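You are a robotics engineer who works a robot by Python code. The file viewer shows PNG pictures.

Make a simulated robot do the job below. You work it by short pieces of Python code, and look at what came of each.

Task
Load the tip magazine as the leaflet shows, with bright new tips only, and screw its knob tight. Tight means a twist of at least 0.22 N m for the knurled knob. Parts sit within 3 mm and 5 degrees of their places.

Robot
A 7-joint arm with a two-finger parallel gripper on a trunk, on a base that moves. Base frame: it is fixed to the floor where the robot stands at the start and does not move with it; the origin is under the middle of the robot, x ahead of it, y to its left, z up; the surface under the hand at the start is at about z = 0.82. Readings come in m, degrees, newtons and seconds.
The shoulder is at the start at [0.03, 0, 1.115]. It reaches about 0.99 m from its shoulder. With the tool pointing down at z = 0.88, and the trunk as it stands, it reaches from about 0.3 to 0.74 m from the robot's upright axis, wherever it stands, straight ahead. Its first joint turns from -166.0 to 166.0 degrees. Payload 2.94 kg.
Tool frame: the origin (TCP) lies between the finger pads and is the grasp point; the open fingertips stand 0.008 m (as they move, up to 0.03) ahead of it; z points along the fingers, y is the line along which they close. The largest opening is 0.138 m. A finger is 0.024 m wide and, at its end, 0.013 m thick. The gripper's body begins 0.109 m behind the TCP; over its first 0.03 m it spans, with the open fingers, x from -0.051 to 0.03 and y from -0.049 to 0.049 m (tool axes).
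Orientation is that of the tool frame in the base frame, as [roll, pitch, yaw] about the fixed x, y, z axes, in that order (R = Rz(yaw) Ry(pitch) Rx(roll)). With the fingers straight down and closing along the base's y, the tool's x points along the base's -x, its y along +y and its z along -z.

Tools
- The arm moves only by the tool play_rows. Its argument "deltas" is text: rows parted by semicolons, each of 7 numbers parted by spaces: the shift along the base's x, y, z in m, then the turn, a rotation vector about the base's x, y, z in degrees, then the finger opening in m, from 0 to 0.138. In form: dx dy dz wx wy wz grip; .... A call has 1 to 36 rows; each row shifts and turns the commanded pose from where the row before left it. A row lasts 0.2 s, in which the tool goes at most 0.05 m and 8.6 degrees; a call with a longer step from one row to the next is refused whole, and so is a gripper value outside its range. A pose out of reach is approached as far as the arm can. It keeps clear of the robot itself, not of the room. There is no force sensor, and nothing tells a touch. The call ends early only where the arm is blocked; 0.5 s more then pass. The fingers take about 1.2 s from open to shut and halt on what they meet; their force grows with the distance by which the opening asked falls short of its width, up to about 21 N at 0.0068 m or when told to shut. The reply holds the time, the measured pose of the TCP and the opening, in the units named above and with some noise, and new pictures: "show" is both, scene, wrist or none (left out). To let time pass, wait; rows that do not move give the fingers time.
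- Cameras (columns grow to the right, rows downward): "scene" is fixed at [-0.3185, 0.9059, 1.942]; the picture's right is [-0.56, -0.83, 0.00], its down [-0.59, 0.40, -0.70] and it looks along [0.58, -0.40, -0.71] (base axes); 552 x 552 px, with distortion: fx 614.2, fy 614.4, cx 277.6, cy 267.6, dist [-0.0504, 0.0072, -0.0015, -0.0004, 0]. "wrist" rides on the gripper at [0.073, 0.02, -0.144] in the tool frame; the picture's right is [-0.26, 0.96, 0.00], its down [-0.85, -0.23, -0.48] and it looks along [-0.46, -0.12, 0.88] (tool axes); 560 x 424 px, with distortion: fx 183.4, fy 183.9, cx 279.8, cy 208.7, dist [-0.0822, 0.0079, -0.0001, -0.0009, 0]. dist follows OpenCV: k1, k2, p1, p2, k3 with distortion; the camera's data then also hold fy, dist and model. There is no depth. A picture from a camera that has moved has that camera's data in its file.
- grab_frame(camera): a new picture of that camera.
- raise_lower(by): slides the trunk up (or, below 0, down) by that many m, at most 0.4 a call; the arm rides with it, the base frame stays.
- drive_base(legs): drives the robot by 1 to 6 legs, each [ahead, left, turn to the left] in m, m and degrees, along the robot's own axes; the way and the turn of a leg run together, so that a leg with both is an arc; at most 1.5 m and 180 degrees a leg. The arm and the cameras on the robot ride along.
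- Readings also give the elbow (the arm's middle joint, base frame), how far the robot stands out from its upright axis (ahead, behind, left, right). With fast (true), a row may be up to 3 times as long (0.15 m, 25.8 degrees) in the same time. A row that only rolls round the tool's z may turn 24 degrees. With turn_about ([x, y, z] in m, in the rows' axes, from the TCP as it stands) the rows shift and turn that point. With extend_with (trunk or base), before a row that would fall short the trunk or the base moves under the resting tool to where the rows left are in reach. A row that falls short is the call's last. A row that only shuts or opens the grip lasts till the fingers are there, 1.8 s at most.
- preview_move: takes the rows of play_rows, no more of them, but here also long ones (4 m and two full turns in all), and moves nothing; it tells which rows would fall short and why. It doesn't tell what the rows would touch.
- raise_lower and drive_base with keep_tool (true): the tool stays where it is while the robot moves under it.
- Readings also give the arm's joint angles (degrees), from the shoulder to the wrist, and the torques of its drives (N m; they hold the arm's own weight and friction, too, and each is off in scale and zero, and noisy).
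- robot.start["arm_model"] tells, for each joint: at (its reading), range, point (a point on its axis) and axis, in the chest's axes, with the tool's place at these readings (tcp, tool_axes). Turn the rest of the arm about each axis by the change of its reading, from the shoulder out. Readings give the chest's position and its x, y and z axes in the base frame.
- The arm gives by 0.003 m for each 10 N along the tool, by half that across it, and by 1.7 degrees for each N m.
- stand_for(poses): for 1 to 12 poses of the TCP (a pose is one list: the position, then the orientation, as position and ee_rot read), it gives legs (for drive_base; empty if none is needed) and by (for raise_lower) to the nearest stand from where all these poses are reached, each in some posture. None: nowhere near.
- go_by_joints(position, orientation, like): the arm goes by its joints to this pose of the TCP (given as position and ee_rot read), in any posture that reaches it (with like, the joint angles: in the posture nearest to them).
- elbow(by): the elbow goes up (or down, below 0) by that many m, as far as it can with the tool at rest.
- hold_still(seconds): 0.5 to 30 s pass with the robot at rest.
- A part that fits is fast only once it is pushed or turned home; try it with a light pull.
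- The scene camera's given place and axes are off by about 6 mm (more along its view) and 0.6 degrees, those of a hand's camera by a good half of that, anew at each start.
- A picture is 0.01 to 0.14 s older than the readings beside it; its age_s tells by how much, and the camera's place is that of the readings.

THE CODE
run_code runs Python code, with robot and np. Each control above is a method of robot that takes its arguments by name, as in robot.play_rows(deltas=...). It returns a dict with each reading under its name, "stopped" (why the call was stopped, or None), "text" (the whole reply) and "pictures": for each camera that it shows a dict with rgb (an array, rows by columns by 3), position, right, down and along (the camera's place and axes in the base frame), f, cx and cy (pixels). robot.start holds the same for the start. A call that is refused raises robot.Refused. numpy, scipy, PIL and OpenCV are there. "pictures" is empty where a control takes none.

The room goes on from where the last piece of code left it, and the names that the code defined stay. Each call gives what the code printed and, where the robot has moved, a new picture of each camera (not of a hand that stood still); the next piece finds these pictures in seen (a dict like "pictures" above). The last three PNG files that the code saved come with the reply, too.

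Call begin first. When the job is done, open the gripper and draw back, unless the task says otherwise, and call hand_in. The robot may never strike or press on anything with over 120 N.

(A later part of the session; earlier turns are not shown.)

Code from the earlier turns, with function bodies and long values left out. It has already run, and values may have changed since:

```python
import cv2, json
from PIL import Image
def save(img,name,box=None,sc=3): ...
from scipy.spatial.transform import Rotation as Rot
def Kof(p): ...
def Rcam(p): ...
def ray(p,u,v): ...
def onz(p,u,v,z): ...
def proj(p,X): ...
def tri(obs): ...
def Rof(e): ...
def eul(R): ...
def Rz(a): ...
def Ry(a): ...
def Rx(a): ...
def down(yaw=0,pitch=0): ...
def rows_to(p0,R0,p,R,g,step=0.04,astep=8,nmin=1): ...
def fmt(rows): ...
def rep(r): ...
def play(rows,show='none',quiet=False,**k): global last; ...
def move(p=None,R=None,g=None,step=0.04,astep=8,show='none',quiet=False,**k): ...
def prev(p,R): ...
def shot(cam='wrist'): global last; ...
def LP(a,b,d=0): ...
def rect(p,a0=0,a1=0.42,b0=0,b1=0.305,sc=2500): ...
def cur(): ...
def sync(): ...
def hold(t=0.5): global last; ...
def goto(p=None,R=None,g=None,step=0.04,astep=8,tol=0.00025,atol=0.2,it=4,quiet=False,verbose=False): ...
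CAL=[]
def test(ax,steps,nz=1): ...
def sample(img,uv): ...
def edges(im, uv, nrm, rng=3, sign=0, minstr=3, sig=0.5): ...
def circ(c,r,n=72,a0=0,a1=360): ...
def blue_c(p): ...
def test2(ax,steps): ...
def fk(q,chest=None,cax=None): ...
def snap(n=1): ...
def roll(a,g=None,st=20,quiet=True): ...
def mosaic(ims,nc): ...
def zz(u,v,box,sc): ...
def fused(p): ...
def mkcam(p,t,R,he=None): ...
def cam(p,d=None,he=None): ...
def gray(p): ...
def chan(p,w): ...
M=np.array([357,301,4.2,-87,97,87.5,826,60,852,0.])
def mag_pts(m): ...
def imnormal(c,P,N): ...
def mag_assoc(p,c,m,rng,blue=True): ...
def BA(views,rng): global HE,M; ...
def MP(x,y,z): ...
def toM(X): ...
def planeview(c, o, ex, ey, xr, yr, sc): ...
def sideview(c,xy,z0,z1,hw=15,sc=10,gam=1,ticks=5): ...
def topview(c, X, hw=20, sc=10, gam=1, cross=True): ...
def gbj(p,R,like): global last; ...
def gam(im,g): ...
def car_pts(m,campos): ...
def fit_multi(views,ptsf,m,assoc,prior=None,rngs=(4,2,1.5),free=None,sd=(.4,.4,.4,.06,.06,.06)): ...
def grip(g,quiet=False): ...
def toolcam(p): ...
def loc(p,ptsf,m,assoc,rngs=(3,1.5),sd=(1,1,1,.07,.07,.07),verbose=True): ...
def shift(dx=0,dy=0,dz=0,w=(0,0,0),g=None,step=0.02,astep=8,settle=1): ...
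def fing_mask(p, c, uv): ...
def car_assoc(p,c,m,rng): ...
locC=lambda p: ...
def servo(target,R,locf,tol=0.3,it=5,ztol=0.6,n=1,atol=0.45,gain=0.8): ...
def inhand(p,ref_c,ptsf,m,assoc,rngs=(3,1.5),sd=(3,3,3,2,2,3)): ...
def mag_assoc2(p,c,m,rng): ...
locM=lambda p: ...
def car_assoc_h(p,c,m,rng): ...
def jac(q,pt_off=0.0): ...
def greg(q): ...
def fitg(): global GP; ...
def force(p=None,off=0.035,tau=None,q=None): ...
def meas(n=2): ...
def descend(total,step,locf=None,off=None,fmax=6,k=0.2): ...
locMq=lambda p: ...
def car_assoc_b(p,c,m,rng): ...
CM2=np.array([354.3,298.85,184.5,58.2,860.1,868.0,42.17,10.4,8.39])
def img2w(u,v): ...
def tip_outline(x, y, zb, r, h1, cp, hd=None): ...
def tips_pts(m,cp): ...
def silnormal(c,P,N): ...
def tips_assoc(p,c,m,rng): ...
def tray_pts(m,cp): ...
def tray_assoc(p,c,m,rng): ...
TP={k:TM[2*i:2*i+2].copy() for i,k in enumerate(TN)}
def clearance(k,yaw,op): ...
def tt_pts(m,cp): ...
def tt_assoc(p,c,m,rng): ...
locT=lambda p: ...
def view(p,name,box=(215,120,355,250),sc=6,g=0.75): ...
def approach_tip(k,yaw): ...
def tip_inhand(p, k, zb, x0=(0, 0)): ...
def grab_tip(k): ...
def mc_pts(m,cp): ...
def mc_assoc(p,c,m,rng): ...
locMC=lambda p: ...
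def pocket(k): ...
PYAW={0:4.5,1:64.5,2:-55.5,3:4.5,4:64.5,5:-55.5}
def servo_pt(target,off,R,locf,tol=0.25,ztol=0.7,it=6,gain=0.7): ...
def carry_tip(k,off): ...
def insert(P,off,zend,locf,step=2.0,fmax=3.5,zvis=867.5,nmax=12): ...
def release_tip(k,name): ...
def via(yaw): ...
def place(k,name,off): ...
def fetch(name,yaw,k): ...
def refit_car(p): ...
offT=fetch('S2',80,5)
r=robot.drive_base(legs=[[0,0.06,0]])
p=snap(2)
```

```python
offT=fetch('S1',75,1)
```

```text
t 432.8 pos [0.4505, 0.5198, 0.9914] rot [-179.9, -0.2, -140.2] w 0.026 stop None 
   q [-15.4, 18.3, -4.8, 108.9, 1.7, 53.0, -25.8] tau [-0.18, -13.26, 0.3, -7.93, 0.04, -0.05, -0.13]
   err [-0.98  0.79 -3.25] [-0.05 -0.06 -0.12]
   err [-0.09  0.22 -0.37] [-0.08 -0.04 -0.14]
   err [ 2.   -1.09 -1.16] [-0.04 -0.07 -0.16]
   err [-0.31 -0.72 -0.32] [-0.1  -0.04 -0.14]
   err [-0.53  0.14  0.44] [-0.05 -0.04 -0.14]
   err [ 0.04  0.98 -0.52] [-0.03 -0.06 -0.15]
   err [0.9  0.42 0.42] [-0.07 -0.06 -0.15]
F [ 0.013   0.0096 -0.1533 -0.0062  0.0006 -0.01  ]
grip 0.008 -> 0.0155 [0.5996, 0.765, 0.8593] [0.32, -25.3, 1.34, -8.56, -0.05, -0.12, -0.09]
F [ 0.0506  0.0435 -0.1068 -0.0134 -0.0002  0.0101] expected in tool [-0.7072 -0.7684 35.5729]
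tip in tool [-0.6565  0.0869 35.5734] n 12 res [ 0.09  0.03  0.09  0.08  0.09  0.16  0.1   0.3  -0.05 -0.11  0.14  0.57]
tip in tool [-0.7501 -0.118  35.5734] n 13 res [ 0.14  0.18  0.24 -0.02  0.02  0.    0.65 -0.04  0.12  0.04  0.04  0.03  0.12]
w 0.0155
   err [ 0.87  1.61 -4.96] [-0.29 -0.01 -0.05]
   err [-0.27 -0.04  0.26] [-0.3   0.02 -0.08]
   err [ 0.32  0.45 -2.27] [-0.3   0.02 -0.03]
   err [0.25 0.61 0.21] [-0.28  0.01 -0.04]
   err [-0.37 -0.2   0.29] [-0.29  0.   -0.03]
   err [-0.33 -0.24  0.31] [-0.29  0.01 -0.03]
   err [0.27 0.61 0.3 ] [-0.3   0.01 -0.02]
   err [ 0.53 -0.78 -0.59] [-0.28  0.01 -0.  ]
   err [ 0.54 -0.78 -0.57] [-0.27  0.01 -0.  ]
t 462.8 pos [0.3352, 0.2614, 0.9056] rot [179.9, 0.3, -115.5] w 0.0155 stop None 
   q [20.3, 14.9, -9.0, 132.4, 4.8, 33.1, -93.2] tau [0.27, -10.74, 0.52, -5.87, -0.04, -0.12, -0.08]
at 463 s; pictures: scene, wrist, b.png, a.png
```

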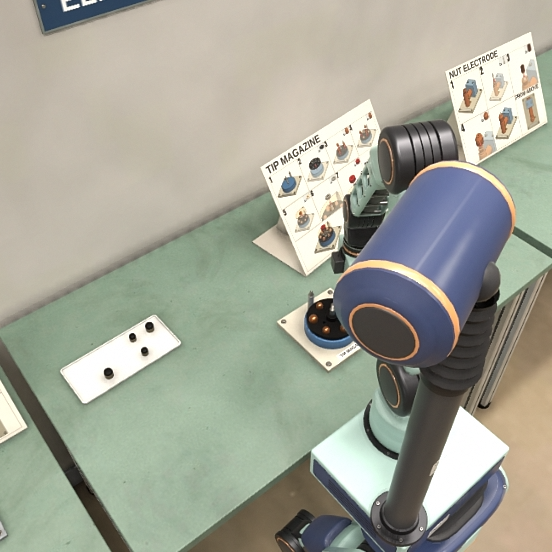

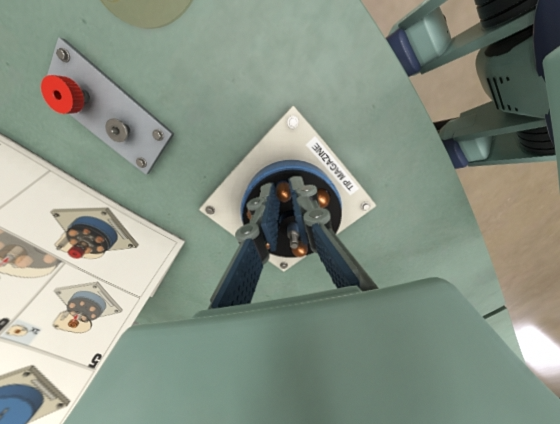

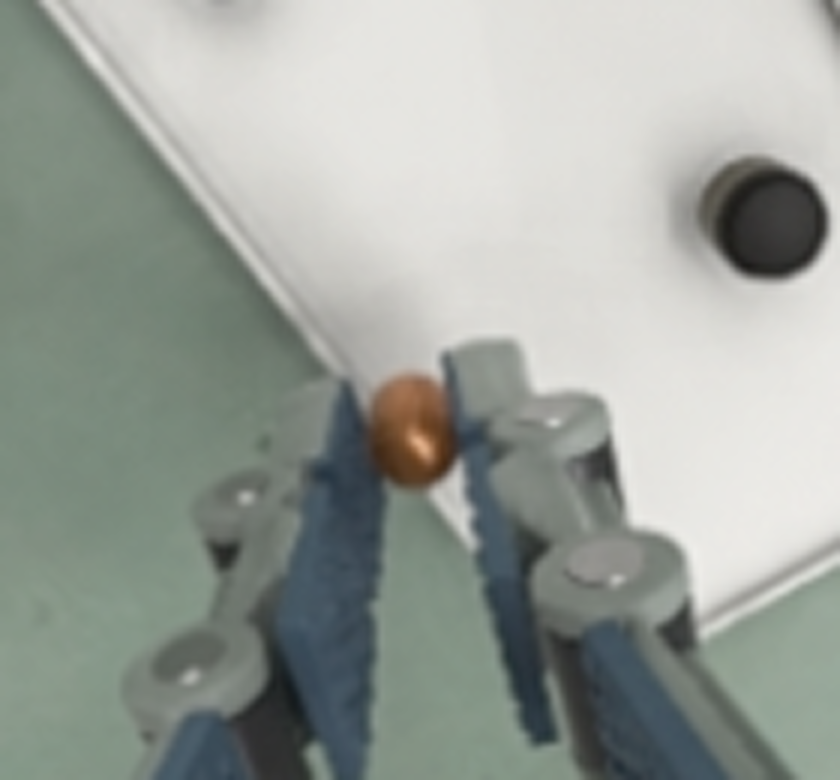

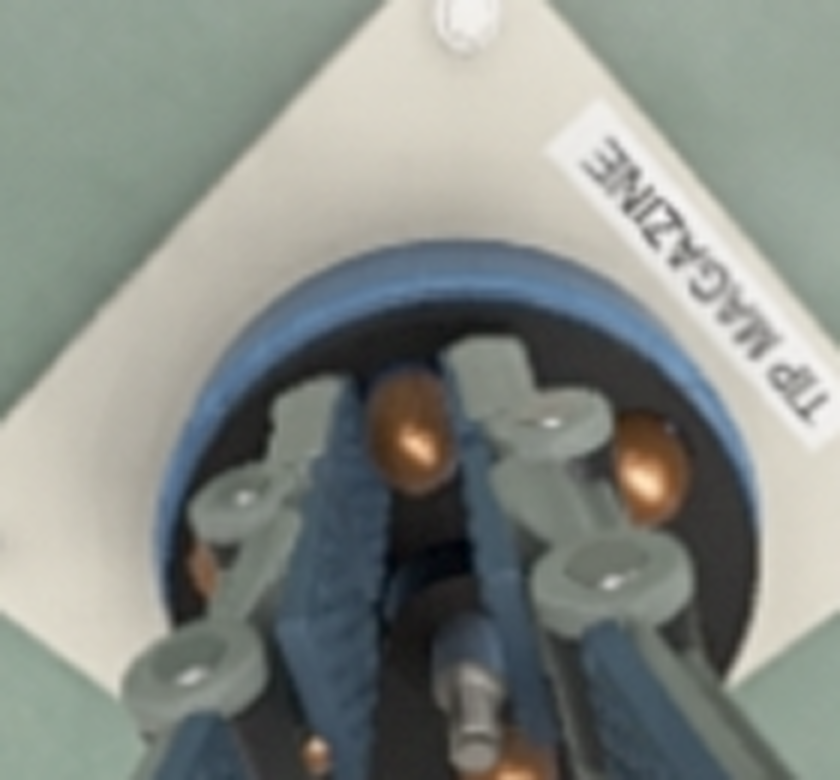

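```python
p,c=servo_pt(np.r_[pocket(1),870.5],offT,down(PYAW[1]),locMC,tol=0.5,ztol=1.2,it=3,gain=0.5)
p=place(1,'S1',offT)
```

```text
err [ 0.54 -0.82 -0.55] [-0.28  0.01 -0.  ]
   err [-0.29 -0.34 -0.46] [-0.31 -0.   -0.03]
   pt [  0.29   0.39 870.87] F [-0.09 -0.09 -0.58]
   pt [  0.33   0.26 869.41] F [ 0.04  0.06 -0.58]
   pt [ -0.22   0.13 867.2 ] F [ 0.01 -0.26 -0.96]
   pt [  0.1   -0.09 864.77] F [-0.09 -0.12 -0.22]
   pt [  0.06  -0.05 863.68] F [-0.12 -0.02 -0.1 ]
grip 0.023 -> 0.0229 [0.3352, 0.2592, 0.9003] [0.2, -10.9, 0.51, -5.77, -0.03, -0.12, -0.09]
at 474 s; pictures: scene, wrist, a.png, b.png
```

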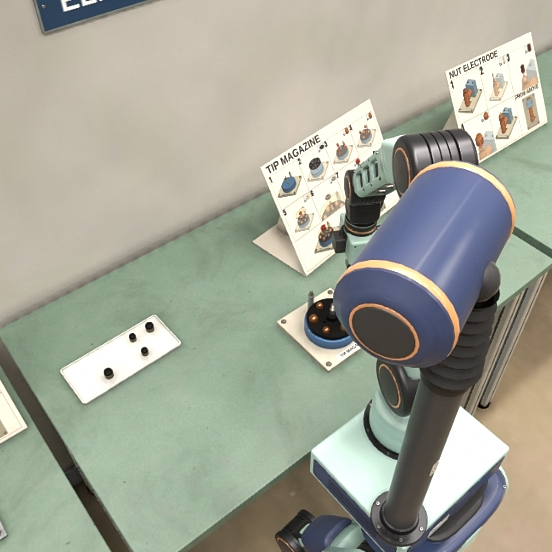

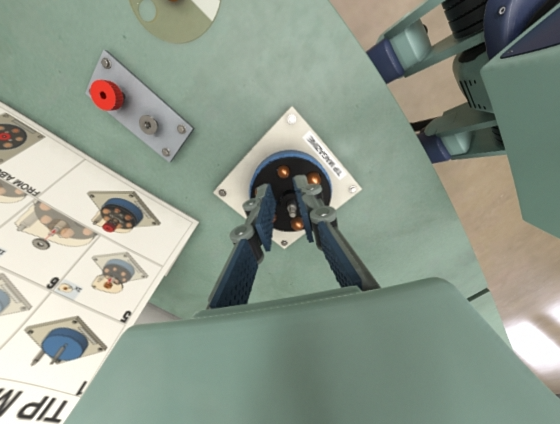

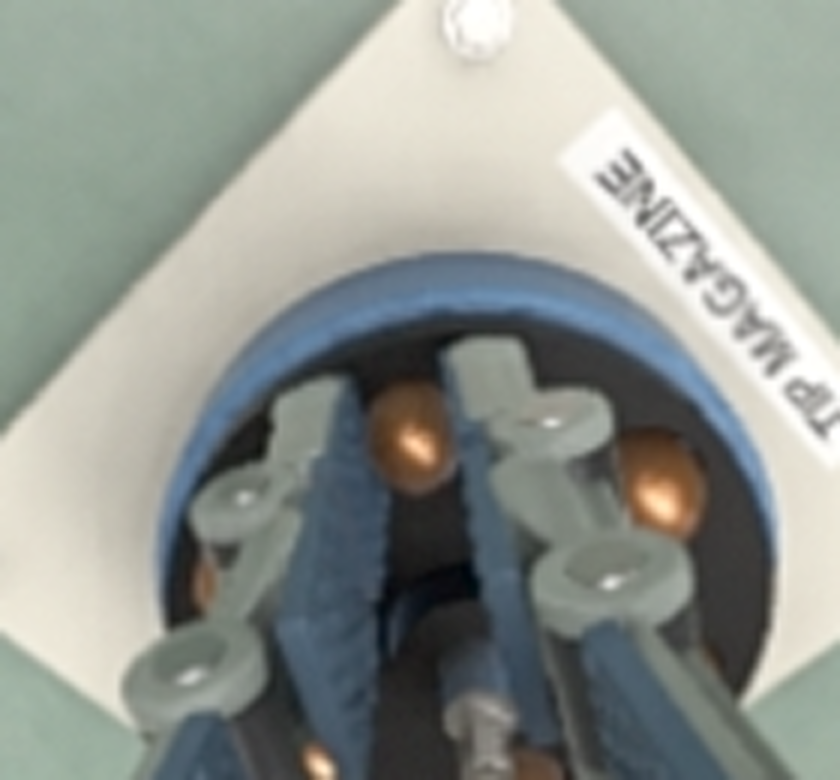

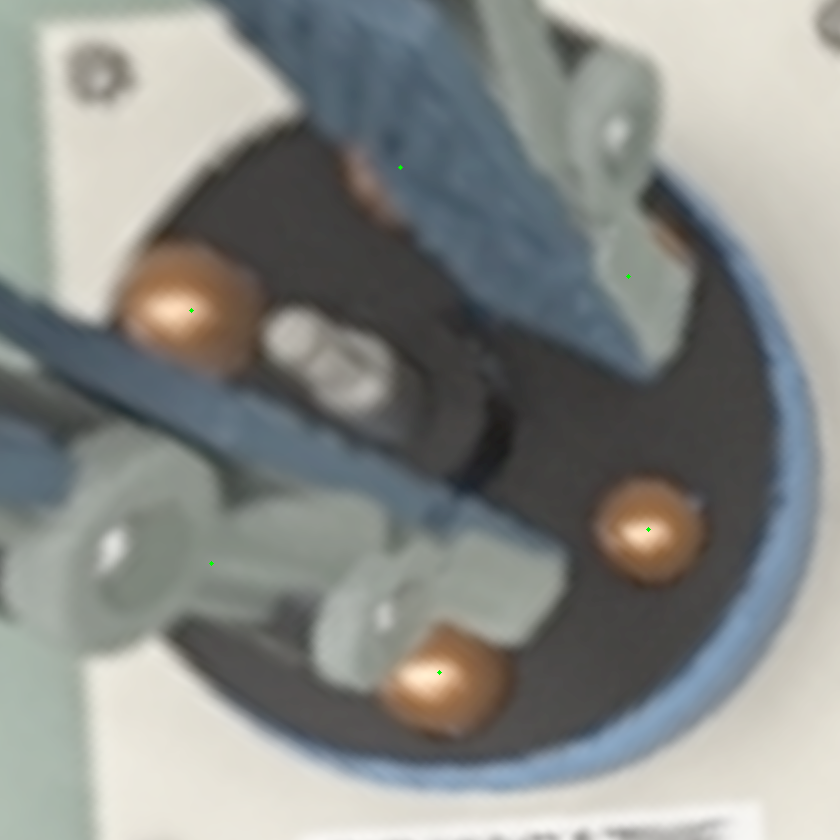

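```python
sync();move([0.38,0.36,1.03],down(0),quiet=True)
r=robot.drive_base(legs=[[-0.03,-0.18,0]]); last=r; print(r['text']); sync()
gbj([0.38,0.29,1.02],down(0),[-5,10,0,120,0,50,-5])
move([0.385,0.29,0.94],down(0),g=0.138,quiet=True)
p=snap(3); c=loc(p,mc_pts,None,mc_assoc,rngs=(5,3,1.5),sd=(5,5,1,.07,.07,.5))
im=topview(c,np.r_[CM2[:2],872]/1000,85,5,0.6,cross=False)
for j in range(6):
    v=pocket(j)-CM2[:2];cv2.circle(im,(int((85-v[1])*5),int((85-v[0])*5)),2,(0,255,0),-1)
Image.fromarray(im).save('b.png'); PTOP=p
move([0.36,0.43,0.97],down(-90),quiet=True)
move([0.36,0.43,0.93],down(-90,50),quiet=True)
move([0.36,0.41,0.89],down(-90,50),quiet=True); SV2=snap(5); rep(last)
c=locM(SV2)
Image.fromarray(sideview(c,MP(0,0,0),830,930,85,7,0.7)).save('a.png')
Image.fromarray(np.hstack([sideview(c,pocket(j)/1000,855,890,13,8,0.7) for j in range(6)])).save('c.png')
```

```text
time_s: 478.1
position: [0.3607, 0.1829, 1.0276]
ee_rot: [-179.8, 0.2, -179.8]
gripper_width: 0.0229
joint angles: [5.8, 2.4, -5.4, 122.8, 0.1, 54.6, -6.7]
joint torques: [-0.09, -8.6, 1.03, -7.75, -0.14, -0.1, -0.03]
elbow: [0.0555, 0.2209, 1.4733]
trunk travel left (down, up): [-0.335, 0.119]
robot x, y, heading: [-0.0228, 0.2187, 4.5]
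stands out: [0.431, 0.283, 0.283, 0.283]
chest position: [-0.023, 0.2204, 1.1142]
chest axes: [[0.9968, 0.0795, 0.0], [-0.0795, 0.9968, -0.0003], [0.0, 0.0003, 1.0]]
t 479.5 pos [0.3803, 0.2912, 1.02] rot [-179.7, 0.2, -179.8] w 0.0229 stop None 
   q [-11.0, 6.6, -5.3, 119.1, 0.4, 54.3, 10.0] tau [0.77, -10.5, 0.72, -7.47, 0.03, -0.2, -0.12]
loc n 135 rms 0.13 d [-0.4878 -0.3785  0.6552 -0.0491 -0.0404 -0.0318] TCP [385.1775 291.2908 939.0644] rot [-179.8775   -0.2468 -179.9676]
t 487.2 pos [0.3583, 0.4088, 0.8901] rot [-179.8, 49.9, 90.0] w 0.1377 stop None 
   q [-61.0, 51.6, -24.1, 94.6, -15.4, 74.4, 143.0] tau [0.27, -18.58, -2.62, -5.05, -0.76, 0.88, -0.07]
loc n 43 rms 0.1 d [ 0.0338  0.2922 -0.4672  0.0085  0.0081 -0.0064] TCP [357.9335 410.5379 889.434 ] rot [-179.7343   49.9047   90.0603]
at 487 s; pictures: scene, wrist, b.png, a.png, c.png
```

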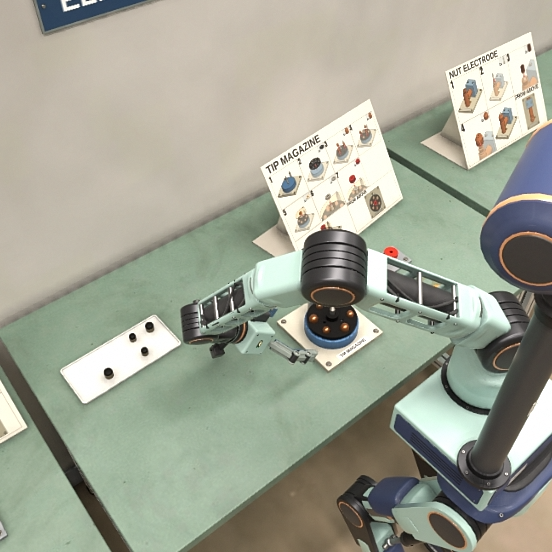

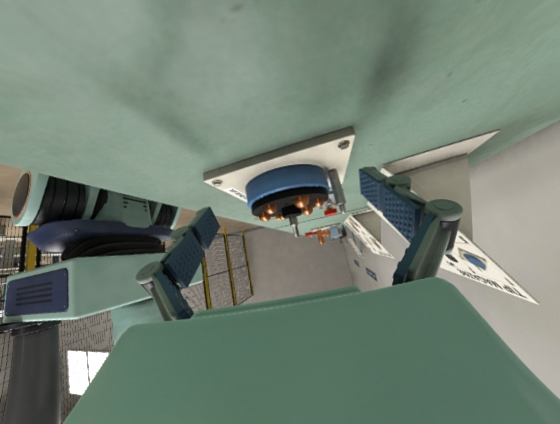

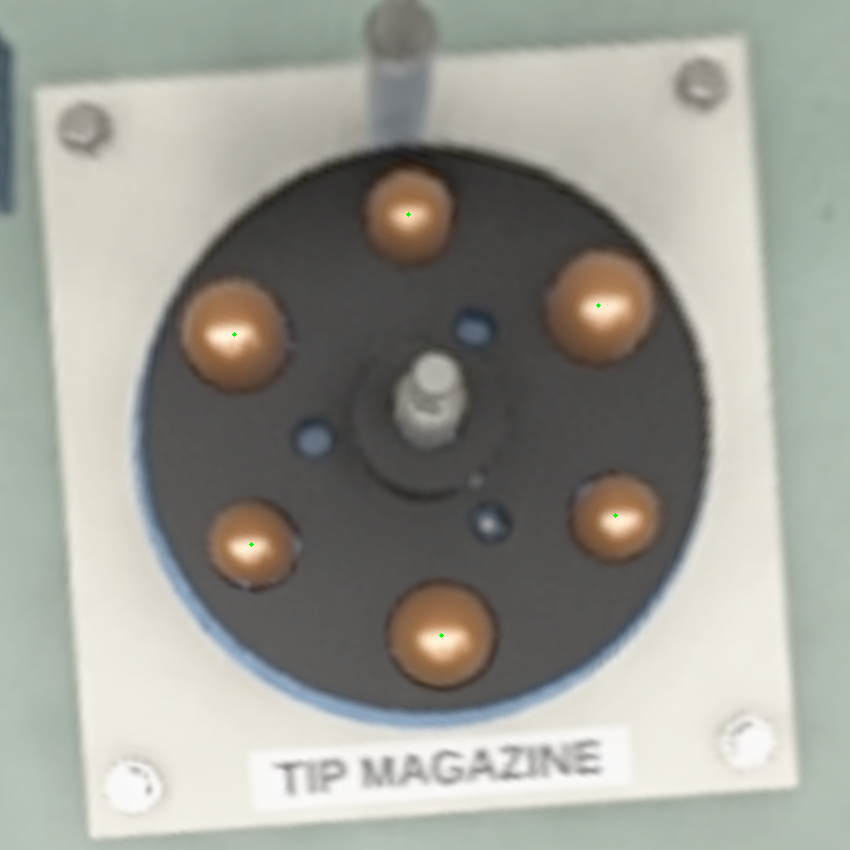

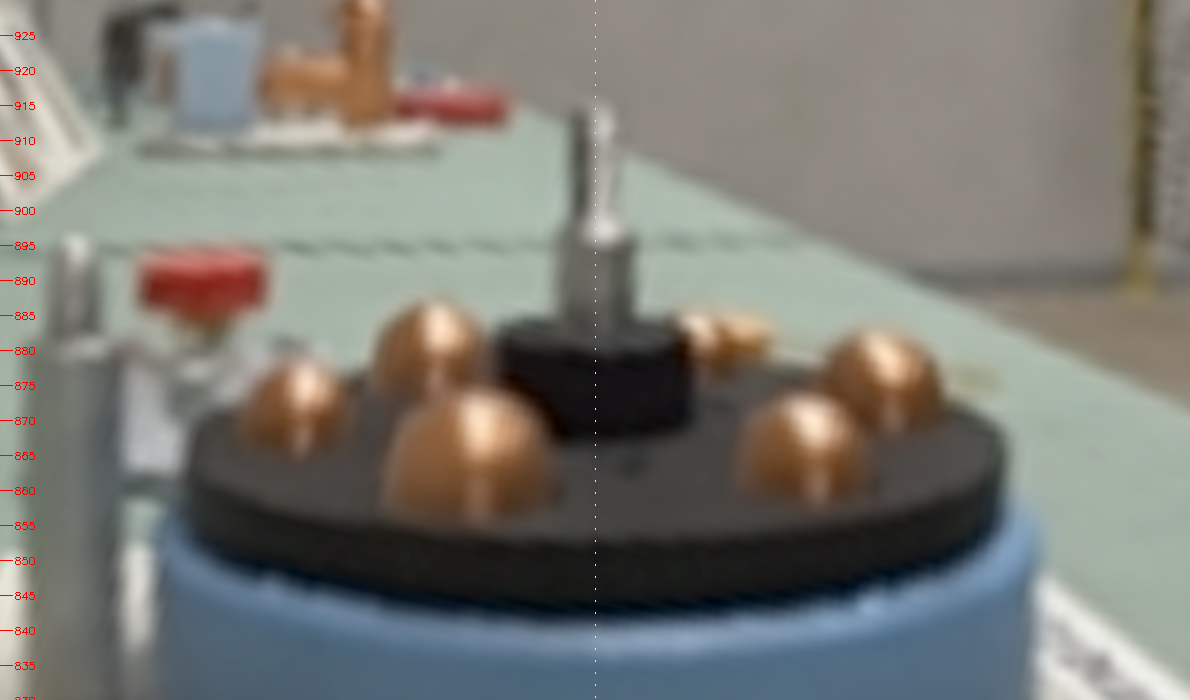

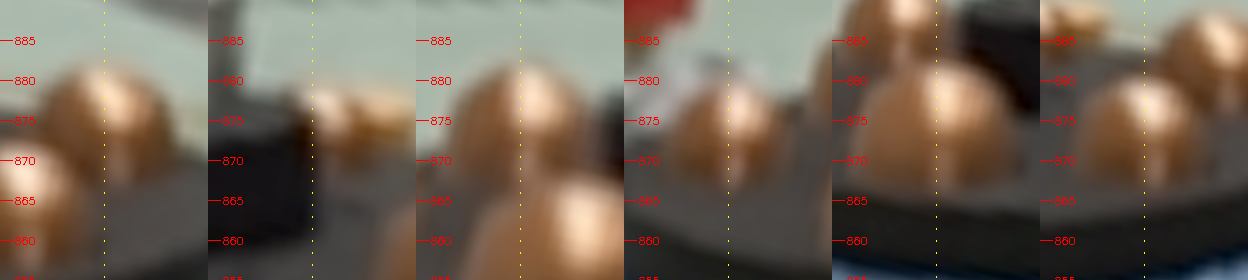

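```python
sync()
move([0.36,0.43,0.97],down(-90,50),quiet=True)
move([0.36,0.35,1.02],down(-30,0),quiet=True)
gbj([0.36,0.15,1.02],down(0),[15,10,0,120,0,50,-15])
KV=[]
move([0.297,0.012,0.96],down(0),quiet=True)
move([0.297,0.012,0.885],down(0),quiet=True);KV.append(snap(4));rep(last)
roll(-80);KV.append(snap(4));rep(last)
roll(-80);KV.append(snap(4));rep(last)
roll(235);KV.append(snap(4));rep(last)
roll(-75);move([0.297,0.012,0.93],down(0),quiet=True)
Image.fromarray(mosaic([topview(cam(p),[0.29,0.012,0.823],85,3.5,0.9) for p in KV],2)).save('a.png')
```

```text
t 493.1 pos [0.36, 0.1492, 1.0188] rot [180.0, 0.1, 179.9] w 0.1377 stop None 
   q [1.9, 4.0, -14.8, 122.6, 1.4, 53.4, -12.8] tau [-0.26, -9.13, 0.92, -7.67, -0.11, -0.12, -0.03]
t 496.2 pos [0.2942, 0.0138, 0.8839] rot [179.9, 0.0, 179.9] w 0.1377 stop None 
   q [22.0, 20.8, -20.4, 130.6, 14.1, 30.6, -48.8] tau [0.12, -11.56, -0.28, -5.53, -0.06, -0.09, -0.06]
t 498.0 pos [0.2965, 0.0127, 0.8851] rot [179.9, 0.0, 99.8] w 0.1377 stop None 
   q [6.1, 24.3, -38.7, 130.4, 28.0, 33.4, 18.5] tau [0.54, -11.04, -0.9, -5.33, -0.08, -0.11, -0.11]
t 499.7 pos [0.2969, 0.0132, 0.8843] rot [-180.0, -0.2, 19.9] w 0.1377 stop None 
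   q [-9.3, 32.9, -57.9, 130.3, 45.6, 40.3, 82.9] tau [0.33, -10.46, -2.65, -4.97, -0.09, -0.21, -0.12]
t 503.0 pos [0.296, 0.0115, 0.8858] rot [-179.8, 0.0, -105.0] w 0.1377 stop None 
   q [39.3, 19.6, -1.6, 130.2, 1.2, 30.1, -112.2] tau [-0.03, -11.9, 0.64, -5.4, -0.03, -0.13, -0.04]
at 505 s; pictures: scene, wrist, a.png
```

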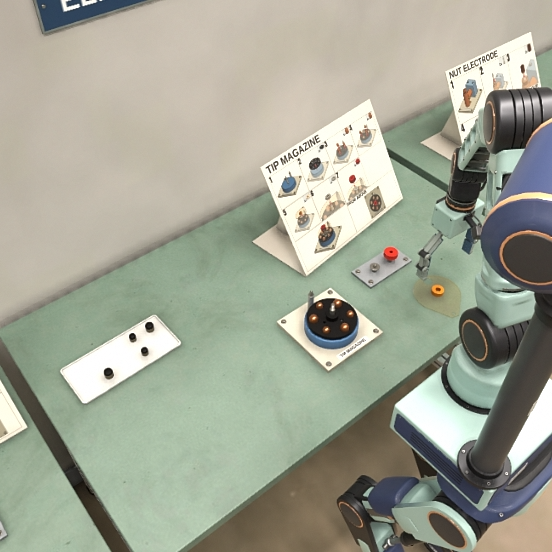

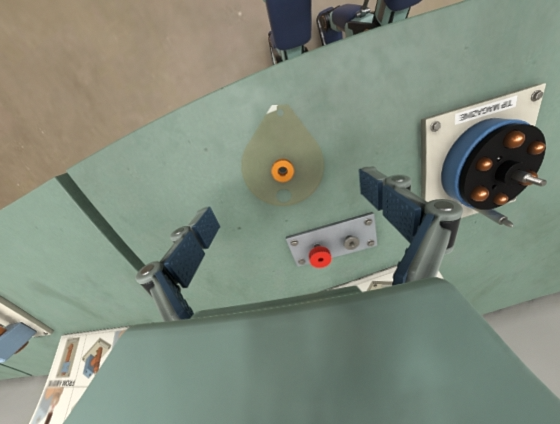

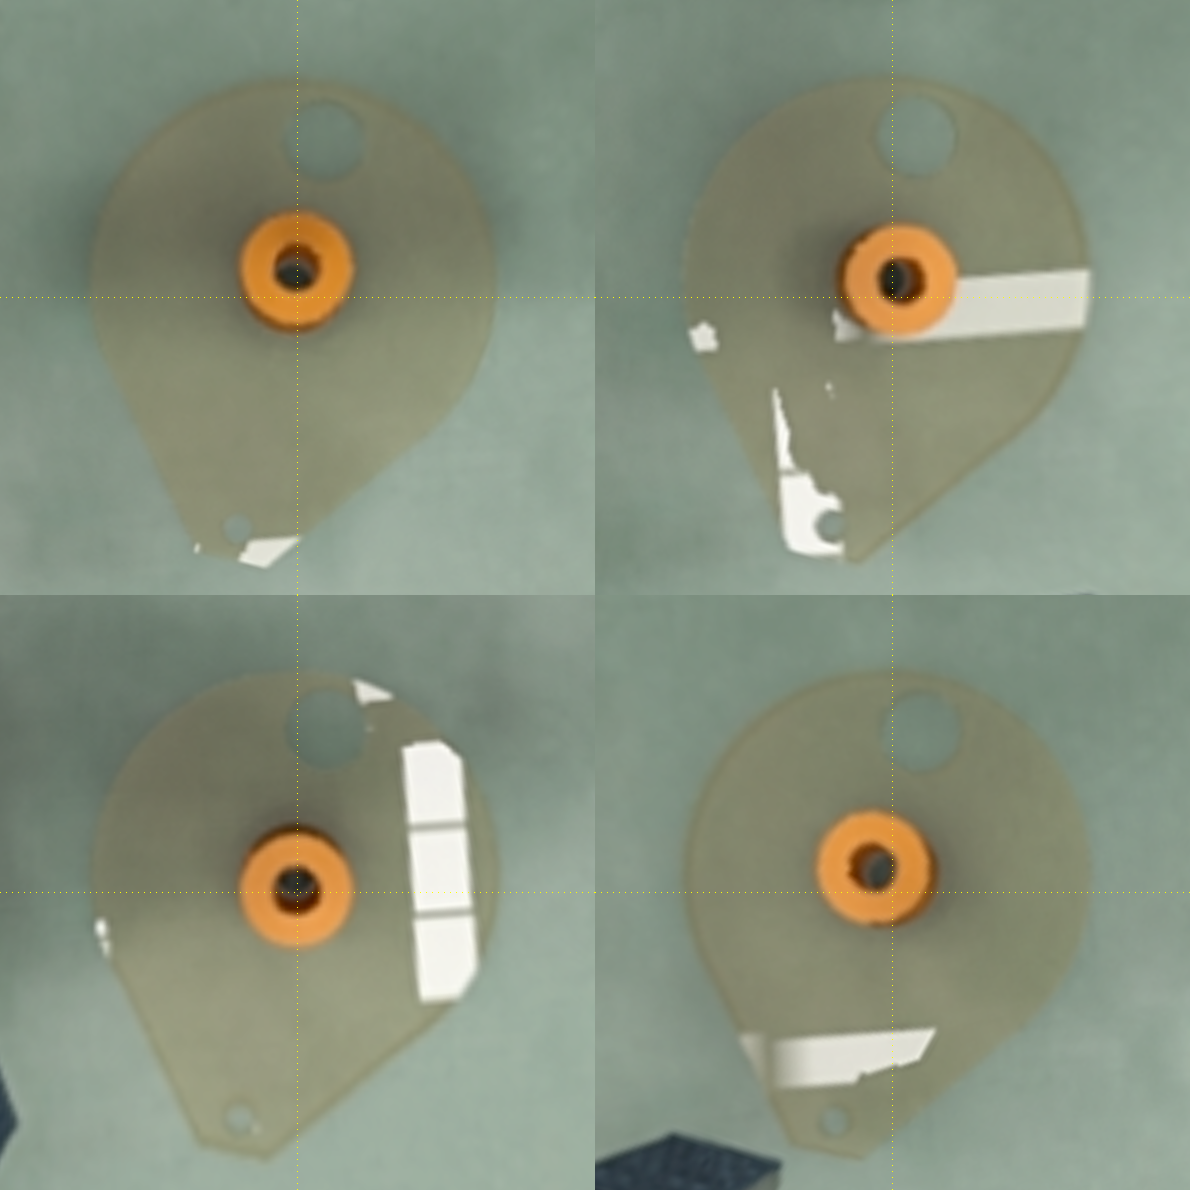

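```python
# cover: cx,cy,ang(tail),zplate,R, zhub,rhub,rbore, dwin,rwin, dhole,rhole, tailx,tailhalf
KM=np.array([295.,13,167,823,58,836,15,6.3,42,11.5,72,4,82,10])
def cov_pts(m,cp):
    P=[];N=[];G=[]
    C=circ([0,0,0],1,36);P.append(C*m[6]+[0,0,m[5]]);N.append(C);G+=[0]*36
    C=circ([0,0,0],1,16);P.append(C*m[7]+[0,0,m[5]]);N.append(-C);G+=[1]*16
    C=circ([0,0,0],1,48,60,305);P.append(C*m[4]+[0,0,m[3]]);N.append(C);G+=[2]*48
    C=circ([0,0,0],1,20);P.append(C*m[9]+[-m[8],0,m[3]]);N.append(-C);G+=[3]*20
    C=circ([0,0,0],1,12);P.append(C*m[11]+[m[10],0,m[3]]);N.append(-C);G+=[4]*12
    for s_ in (1,-1):
        q=np.array([m[12],m[13]]);D=np.linalg.norm(q);a=np.arctan2(q[1],q[0])+np.arccos(m[4]/D);n=np.array([np.cos(a),np.sin(a)]);t=np.linspace(0.05,0.93,14)[:,None]
        L=n*m[4]+t*(q-n*m[4]);P.append(np.c_[L[:,0],s_*L[:,1],np.full(14,m[3])]);N.append(np.tile([n[0],s_*n[1],0],(14,1)));G+=[5]*14
    P.append(np.c_[np.full(5,m[12]),np.linspace(-6,6,5),np.full(5,m[3])]);N.append(np.tile([1.,0,0],(5,1)));G+=[6]*5
    R=Rz(m[2]);P=np.vstack(P)@R.T+[m[0],m[1],0];N=np.vstack(N)@R.T
    global COVG;COVG=np.array(G)
    return P/1000,N
def cov_assoc(p,c,m,rng):
    P,N=cov_pts(m,c['position']);a,n=imnormal(c,P,N);G=COVG
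    e1,ok1,s=edges(chan(p,[1,0,0]),a,n,rng,-1,15)
    e2,ok2,s=edges(chan(p,[0.6,0.15,-0.75]),a,n,rng,-1,2.5,sig=0.7)
    hub=G<2;e=np.where(hub[:,None],e1,e2);ok=np.where(hub,ok1,ok2)
    ins=sample(p['rgb'],e-1.7*n);out=sample(p['rgb'],e+1.7*n)
    ok&=np.where(hub,out[:,0]<170,(ins[:,2]<150)&(out[:,1]>out[:,0]+6)&(out[:,1]>out[:,2]+3)&(out[:,2]<185))
    return e,n,ok&~fing_mask(p,c,a)
KM=fit_multi(KV,cov_pts,KM,cov_assoc,rngs=(3,2,1.5))
for p in KV: print(p['d'])
def overlay(p,c,P,box,sc=5,g=0.8,col=(255,0,0)):
    im=cv2.resize(gam(p['rgb'],g)[box[1]:box[3],box[0]:box[2]],None,fx=sc,fy=sc,interpolation=cv2.INTER_CUBIC)
    for u,v in proj(c,P): cv2.circle(im,(int(round((u-box[0]+.5)*sc-.5)),int(round((v-box[1]+.5)*sc-.5))),1,col,-1)
    return im
Image.fromarray(np.hstack([overlay(p,cam(p),cov_pts(KM,0)[0],(215,90,355,260),5) for p in (KV[0],KV[2])])).save('a.png')
# post position
ims=[topview(cam(p),MP(72.5,0,z),12,12,0.8) for z in (882,895) for p in (CAL[1],CAL[2],CAL[3],CAL[6],CAL[7])]
Image.fromarray(mosaic(ims,5)).save('b.png')
```

```text
cost 149.3 n 647 m [295.0867  13.3531 167.5336 822.447   58.5379 834.01    14.9762   6.4085  42.0206  11.4043  72.1368   3.584   81.8286   9.8971] sd [0.2056 0.2052 0.0575 0.6133 0.1649 0.5811 0.0523 0.0493 0.1424 0.0624 0.2245 0.0712 0.2508 0.1266]
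[ 0.2738  0.0348  0.5489 -0.0088  0.0239  0.0402]
[-0.1417 -0.2055  0.2209  0.0108  0.0034 -0.0456]
[ 0.0394  0.499  -0.4029  0.0268 -0.0104  0.0053]
[-0.1714 -0.3283 -0.3668 -0.0169  0.0201  0.0002]
at 505 s; pictures: a.png, b.png
```

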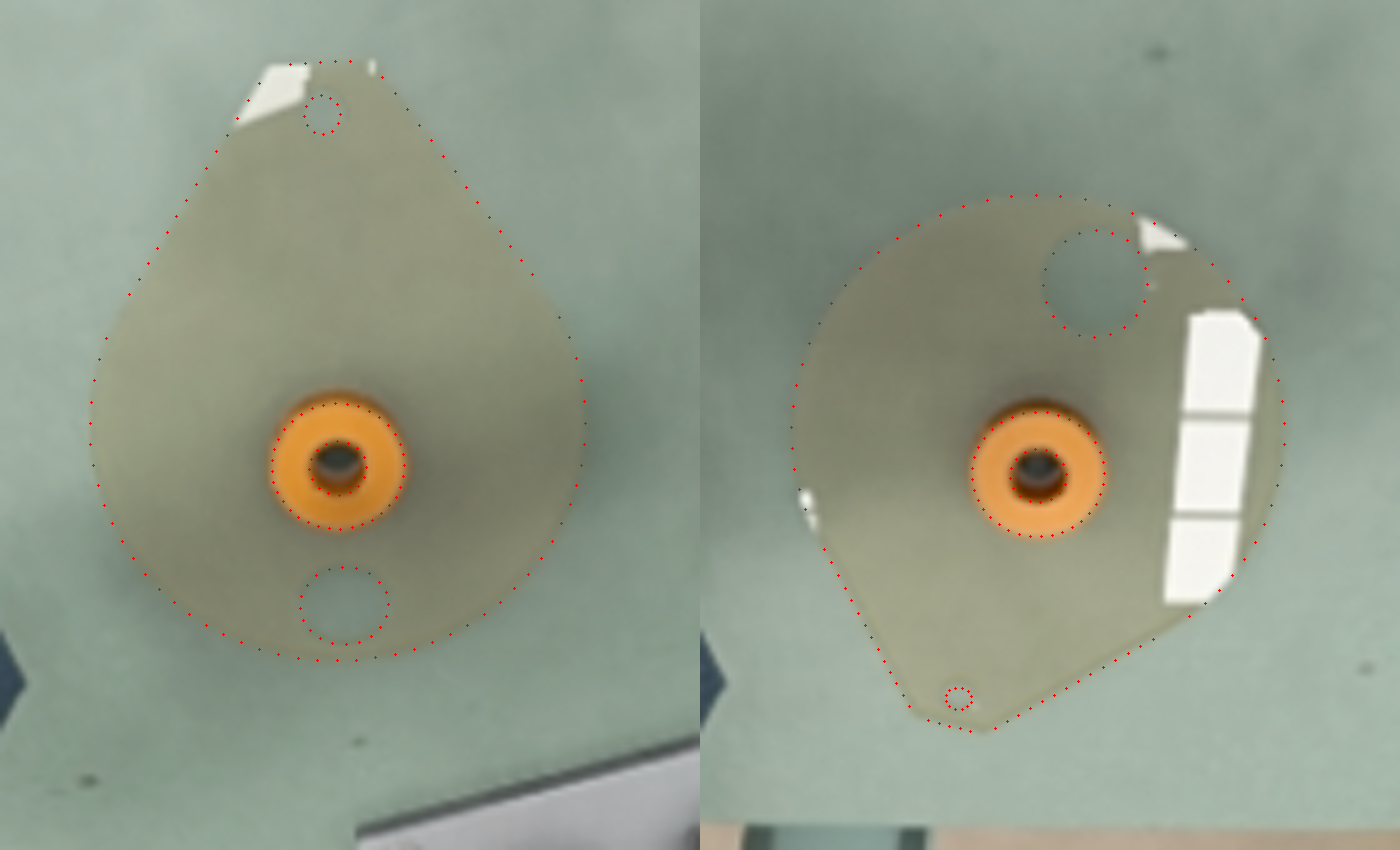

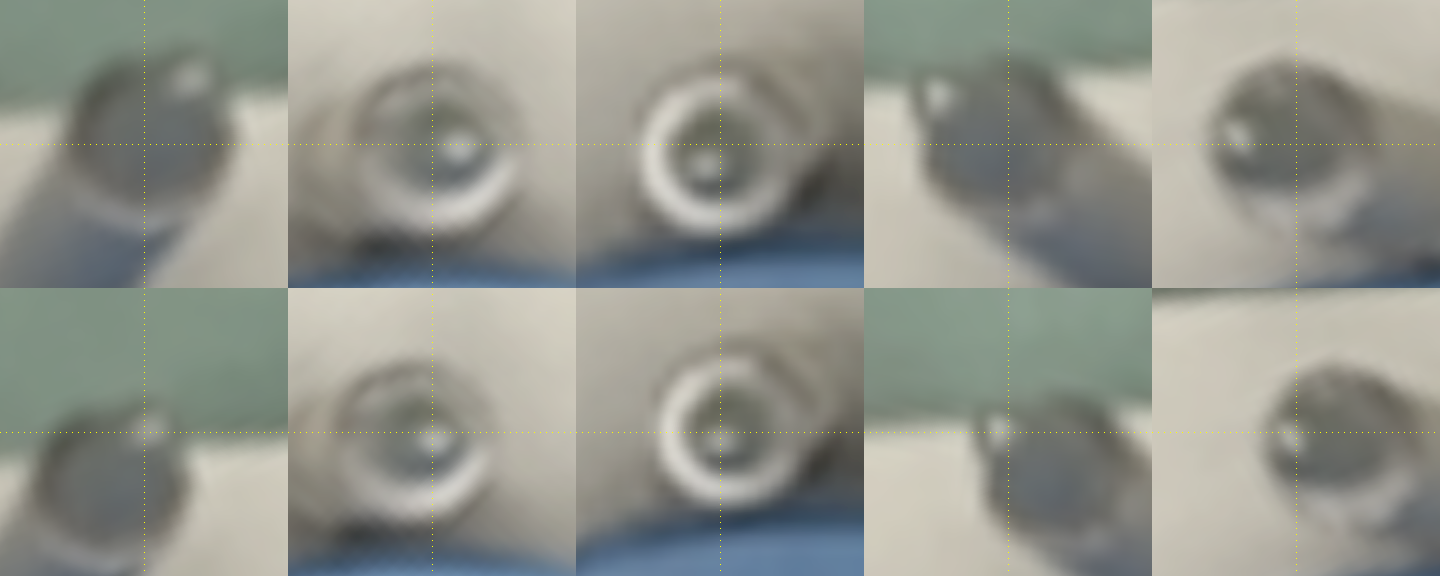

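```python
locK=lambda p:loc(p,cov_pts,KM,cov_assoc,verbose=False)
sync();move([KM[0]/1000,KM[1]/1000,0.90],down(77.5),g=0.046,quiet=True)
p,c=servo([KM[0],KM[1],880],down(77.5),locK,tol=0.8,ztol=2,it=3) if False else (None,None)
move([KM[0]/1000,KM[1]/1000,0.882],down(77.5),quiet=True,step=0.01)
p,c=servo([KM[0],KM[1],880],down(77.5),locK,tol=0.8,ztol=2,it=3)
shift(dz=859-c['T'][2]*1000,step=0.007)
p,c=servo([KM[0],KM[1],856],down(77.5),locK,tol=0.5,ztol=0.6,it=4);print(force(p))
Image.fromarray(overlay(p,c,cov_pts(KM,0)[0],(190,100,400,270),5)).save('a.png')
```

```text
err [-1.    1.53  1.04] [0.09 0.09 0.31]
   err [-0.69  0.13 -0.1 ] [0.13 0.1  0.32]
   err [-1.    0.08 -2.98] [0.12 0.1  0.31]
   err [ 1.21 -0.21 -0.04] [0.12 0.1  0.35]
   err [-0.    0.13  0.44] [0.16 0.11 0.3 ]
[-0.1063  0.0008 -0.9541 -0.0002 -0.0108 -0.0071]
at 514 s; pictures: scene, wrist, a.png
```

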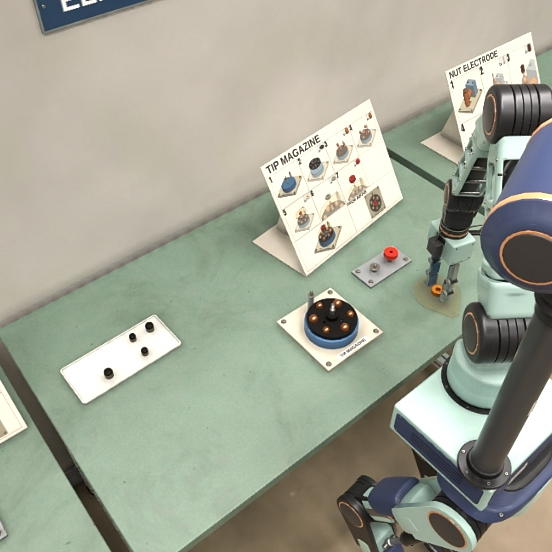

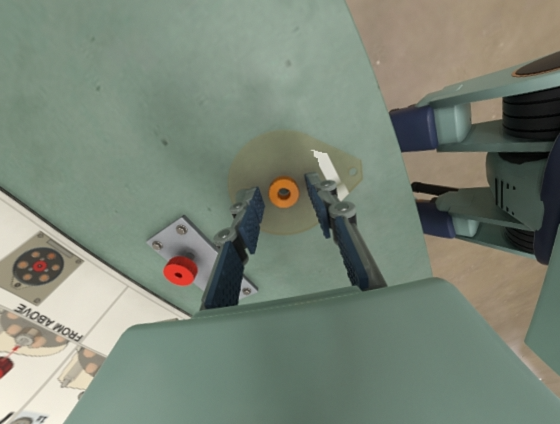

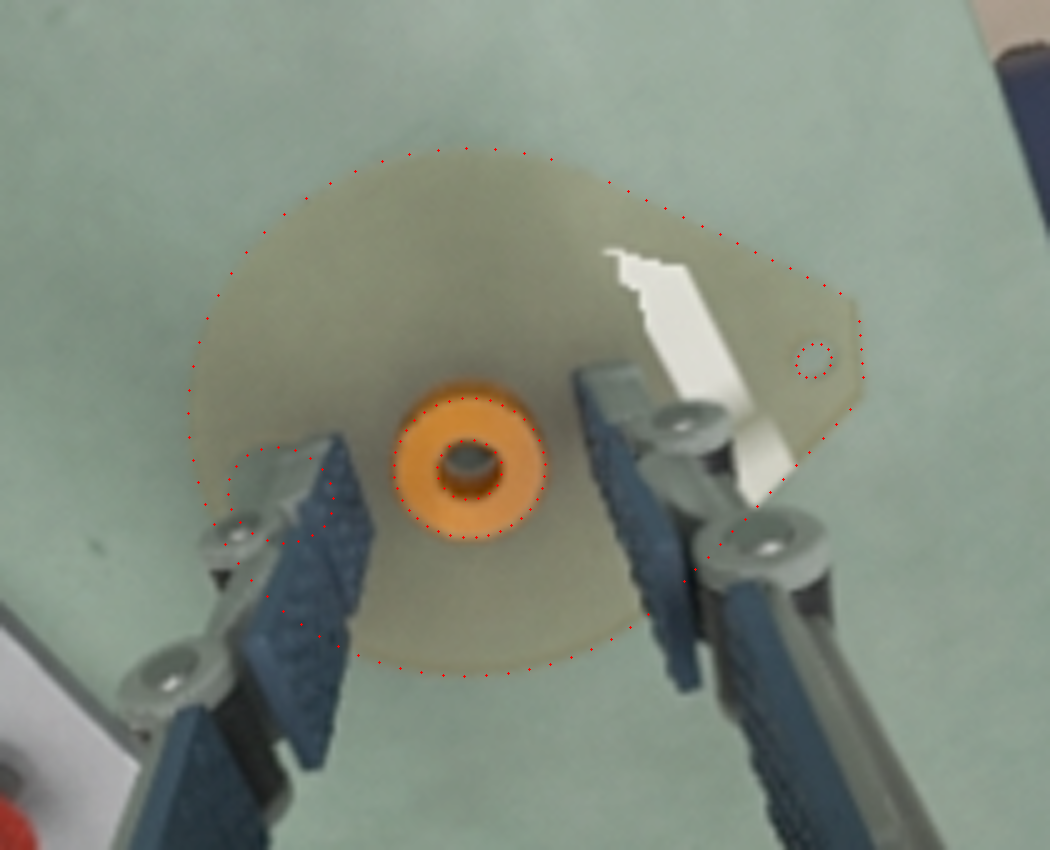

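```python
grip(0.035); grip(0.02)
pg=snap(3); cg=loc(pg,cov_pts,KM,cov_assoc,sd=(1,1,1,.07,.07,1)); print(force(pg))
shift(dz=8,step=0.004); shift(dz=40,step=0.015)
ph=snap(4); rep(last)
ch=inhand(ph,cg,cov_pts,KM,cov_assoc)
for c_ in (cg,ch): print('bottom centre in tool',c_['R'].T@(np.array([KM[0],KM[1],821])-c_['T']*1000),'axis',c_['R'].T@[0,0,1])
Image.fromarray(overlay(ph,ch,cov_pts(KM,0)[0],(190,100,400,270),5)).save('a.png')
```

```text
grip 0.035 -> 0.0351 [0.2957, 0.0141, 0.8554] [0.2, -12.33, 0.61, -5.0, -0.07, -0.12, -0.1]
grip 0.02 -> 0.0283 [0.2957, 0.0141, 0.8553] [0.25, -12.15, 0.66, -5.1, -0.03, -0.04, -0.06]
loc n 101 rms 0.25 d [-0.6685 -1.0353 -0.1836 -0.0267 -0.0088  0.069 ] TCP [294.9388  13.2367 855.4742] rot [-179.8476   -0.1125 -102.7031]
[-0.2674 -0.436  -1.4966 -0.0489  0.0181 -0.0134]
t 518.2 pos [0.2961, 0.0127, 0.9048] rot [-179.9, -0.1, -102.9] w 0.0283 stop None 
   q [35.8, 16.7, -5.3, 129.9, 2.8, 33.3, -115.9] tau [0.27, -11.28, 0.57, -5.89, -0.07, -0.19, -0.08]
loc n 89 rms 0.27 d [-0.1733  0.0699  1.0054 -0.3534 -0.1991 -0.22  ] TCP [294.7655  13.3067 856.4796] rot [-179.5751   -0.4129 -102.9243]
bottom centre in tool [-0.2137 -0.027  34.474 ] axis [ 0.002  -0.0027 -1.    ]
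bottom centre in tool [-0.3727 -0.0396 35.4791] axis [ 0.0072 -0.0074 -0.9999]
at 518 s; pictures: scene, wrist, a.png
```

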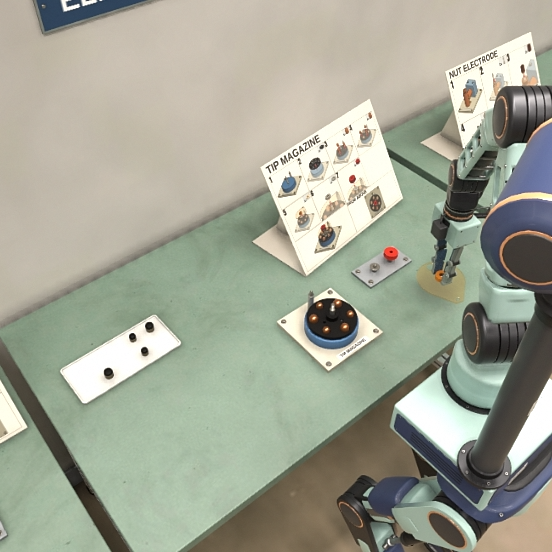

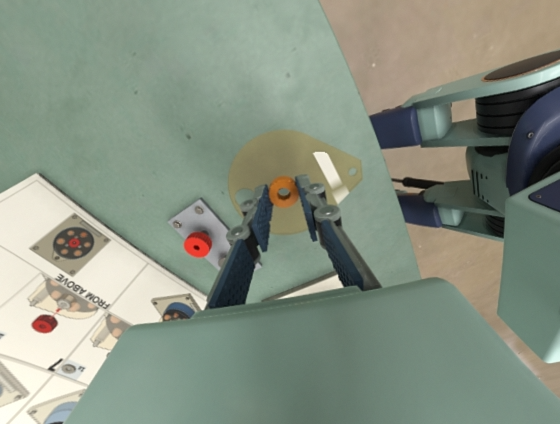

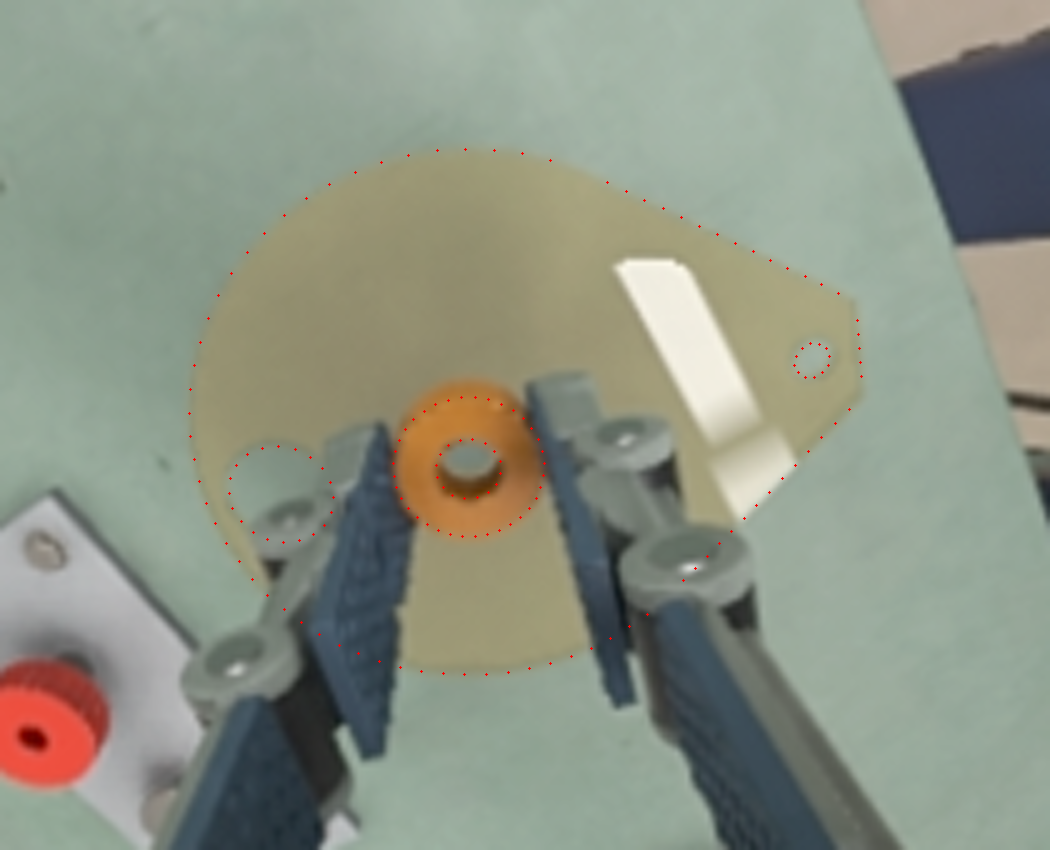

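```python
offK=np.array([-0.28,-0.03,34.8])
Rk=Rot.from_matrix(np.array([cg['R'],cg['R'],ch['R']])).mean().as_matrix()
Rt=Rz(M[2]-KM[2])@Rk; print(eul(Rt))
sync(); move([0.32,0.05,0.99],quiet=True)
move([0.35,0.15,0.99],down(0),quiet=True)
p=snap(3); h=inhand(p,ch,cov_pts,KM,cov_assoc); print('w',p['w'])
move([M[0]/1000,M[1]/1000,0.99],Rt,quiet=True)
move([M[0]/1000,M[1]/1000,0.965],Rt,quiet=True,step=0.01)
p,c=servo_pt([M[0],M[1],921],offK,Rt,locMq,tol=0.5,it=4); rep(last)
def held_world(c,h,P): return (P-h['T'])@h['R']@c['R'].T+c['T']
Image.fromarray(overlay(p,ch,cov_pts(KM,0)[0],(180,80,400,270),5)).save('a.png')
```

```text
[-179.7569   -0.2128   93.8644]
loc n 64 rms 0.2 d [ 0.1842 -0.1317  0.0959  0.1317  0.341   1.2509] TCP [294.9497  13.175  856.5755] rot [-179.9363   -0.3569 -101.671 ]
w 0.0283
   err [ 1.24 -0.25 -8.46] [ 0.06  0.1  -0.52]
   err [ 0.83 -0.66  0.04] [ 0.03  0.15 -0.53]
   err [ 0.04 -0.15  0.07] [ 0.06  0.15 -0.51]
t 528.4 pos [0.355, 0.2991, 0.9574] rot [-179.8, -0.1, 94.3] w 0.0283 stop None 
   q [-4.4, 10.0, 3.5, 127.8, -0.7, 42.2, 98.5] tau [0.16, -10.71, 0.91, -6.97, -0.03, -0.13, -0.1]
at 528 s; pictures: scene, wrist, a.png
```

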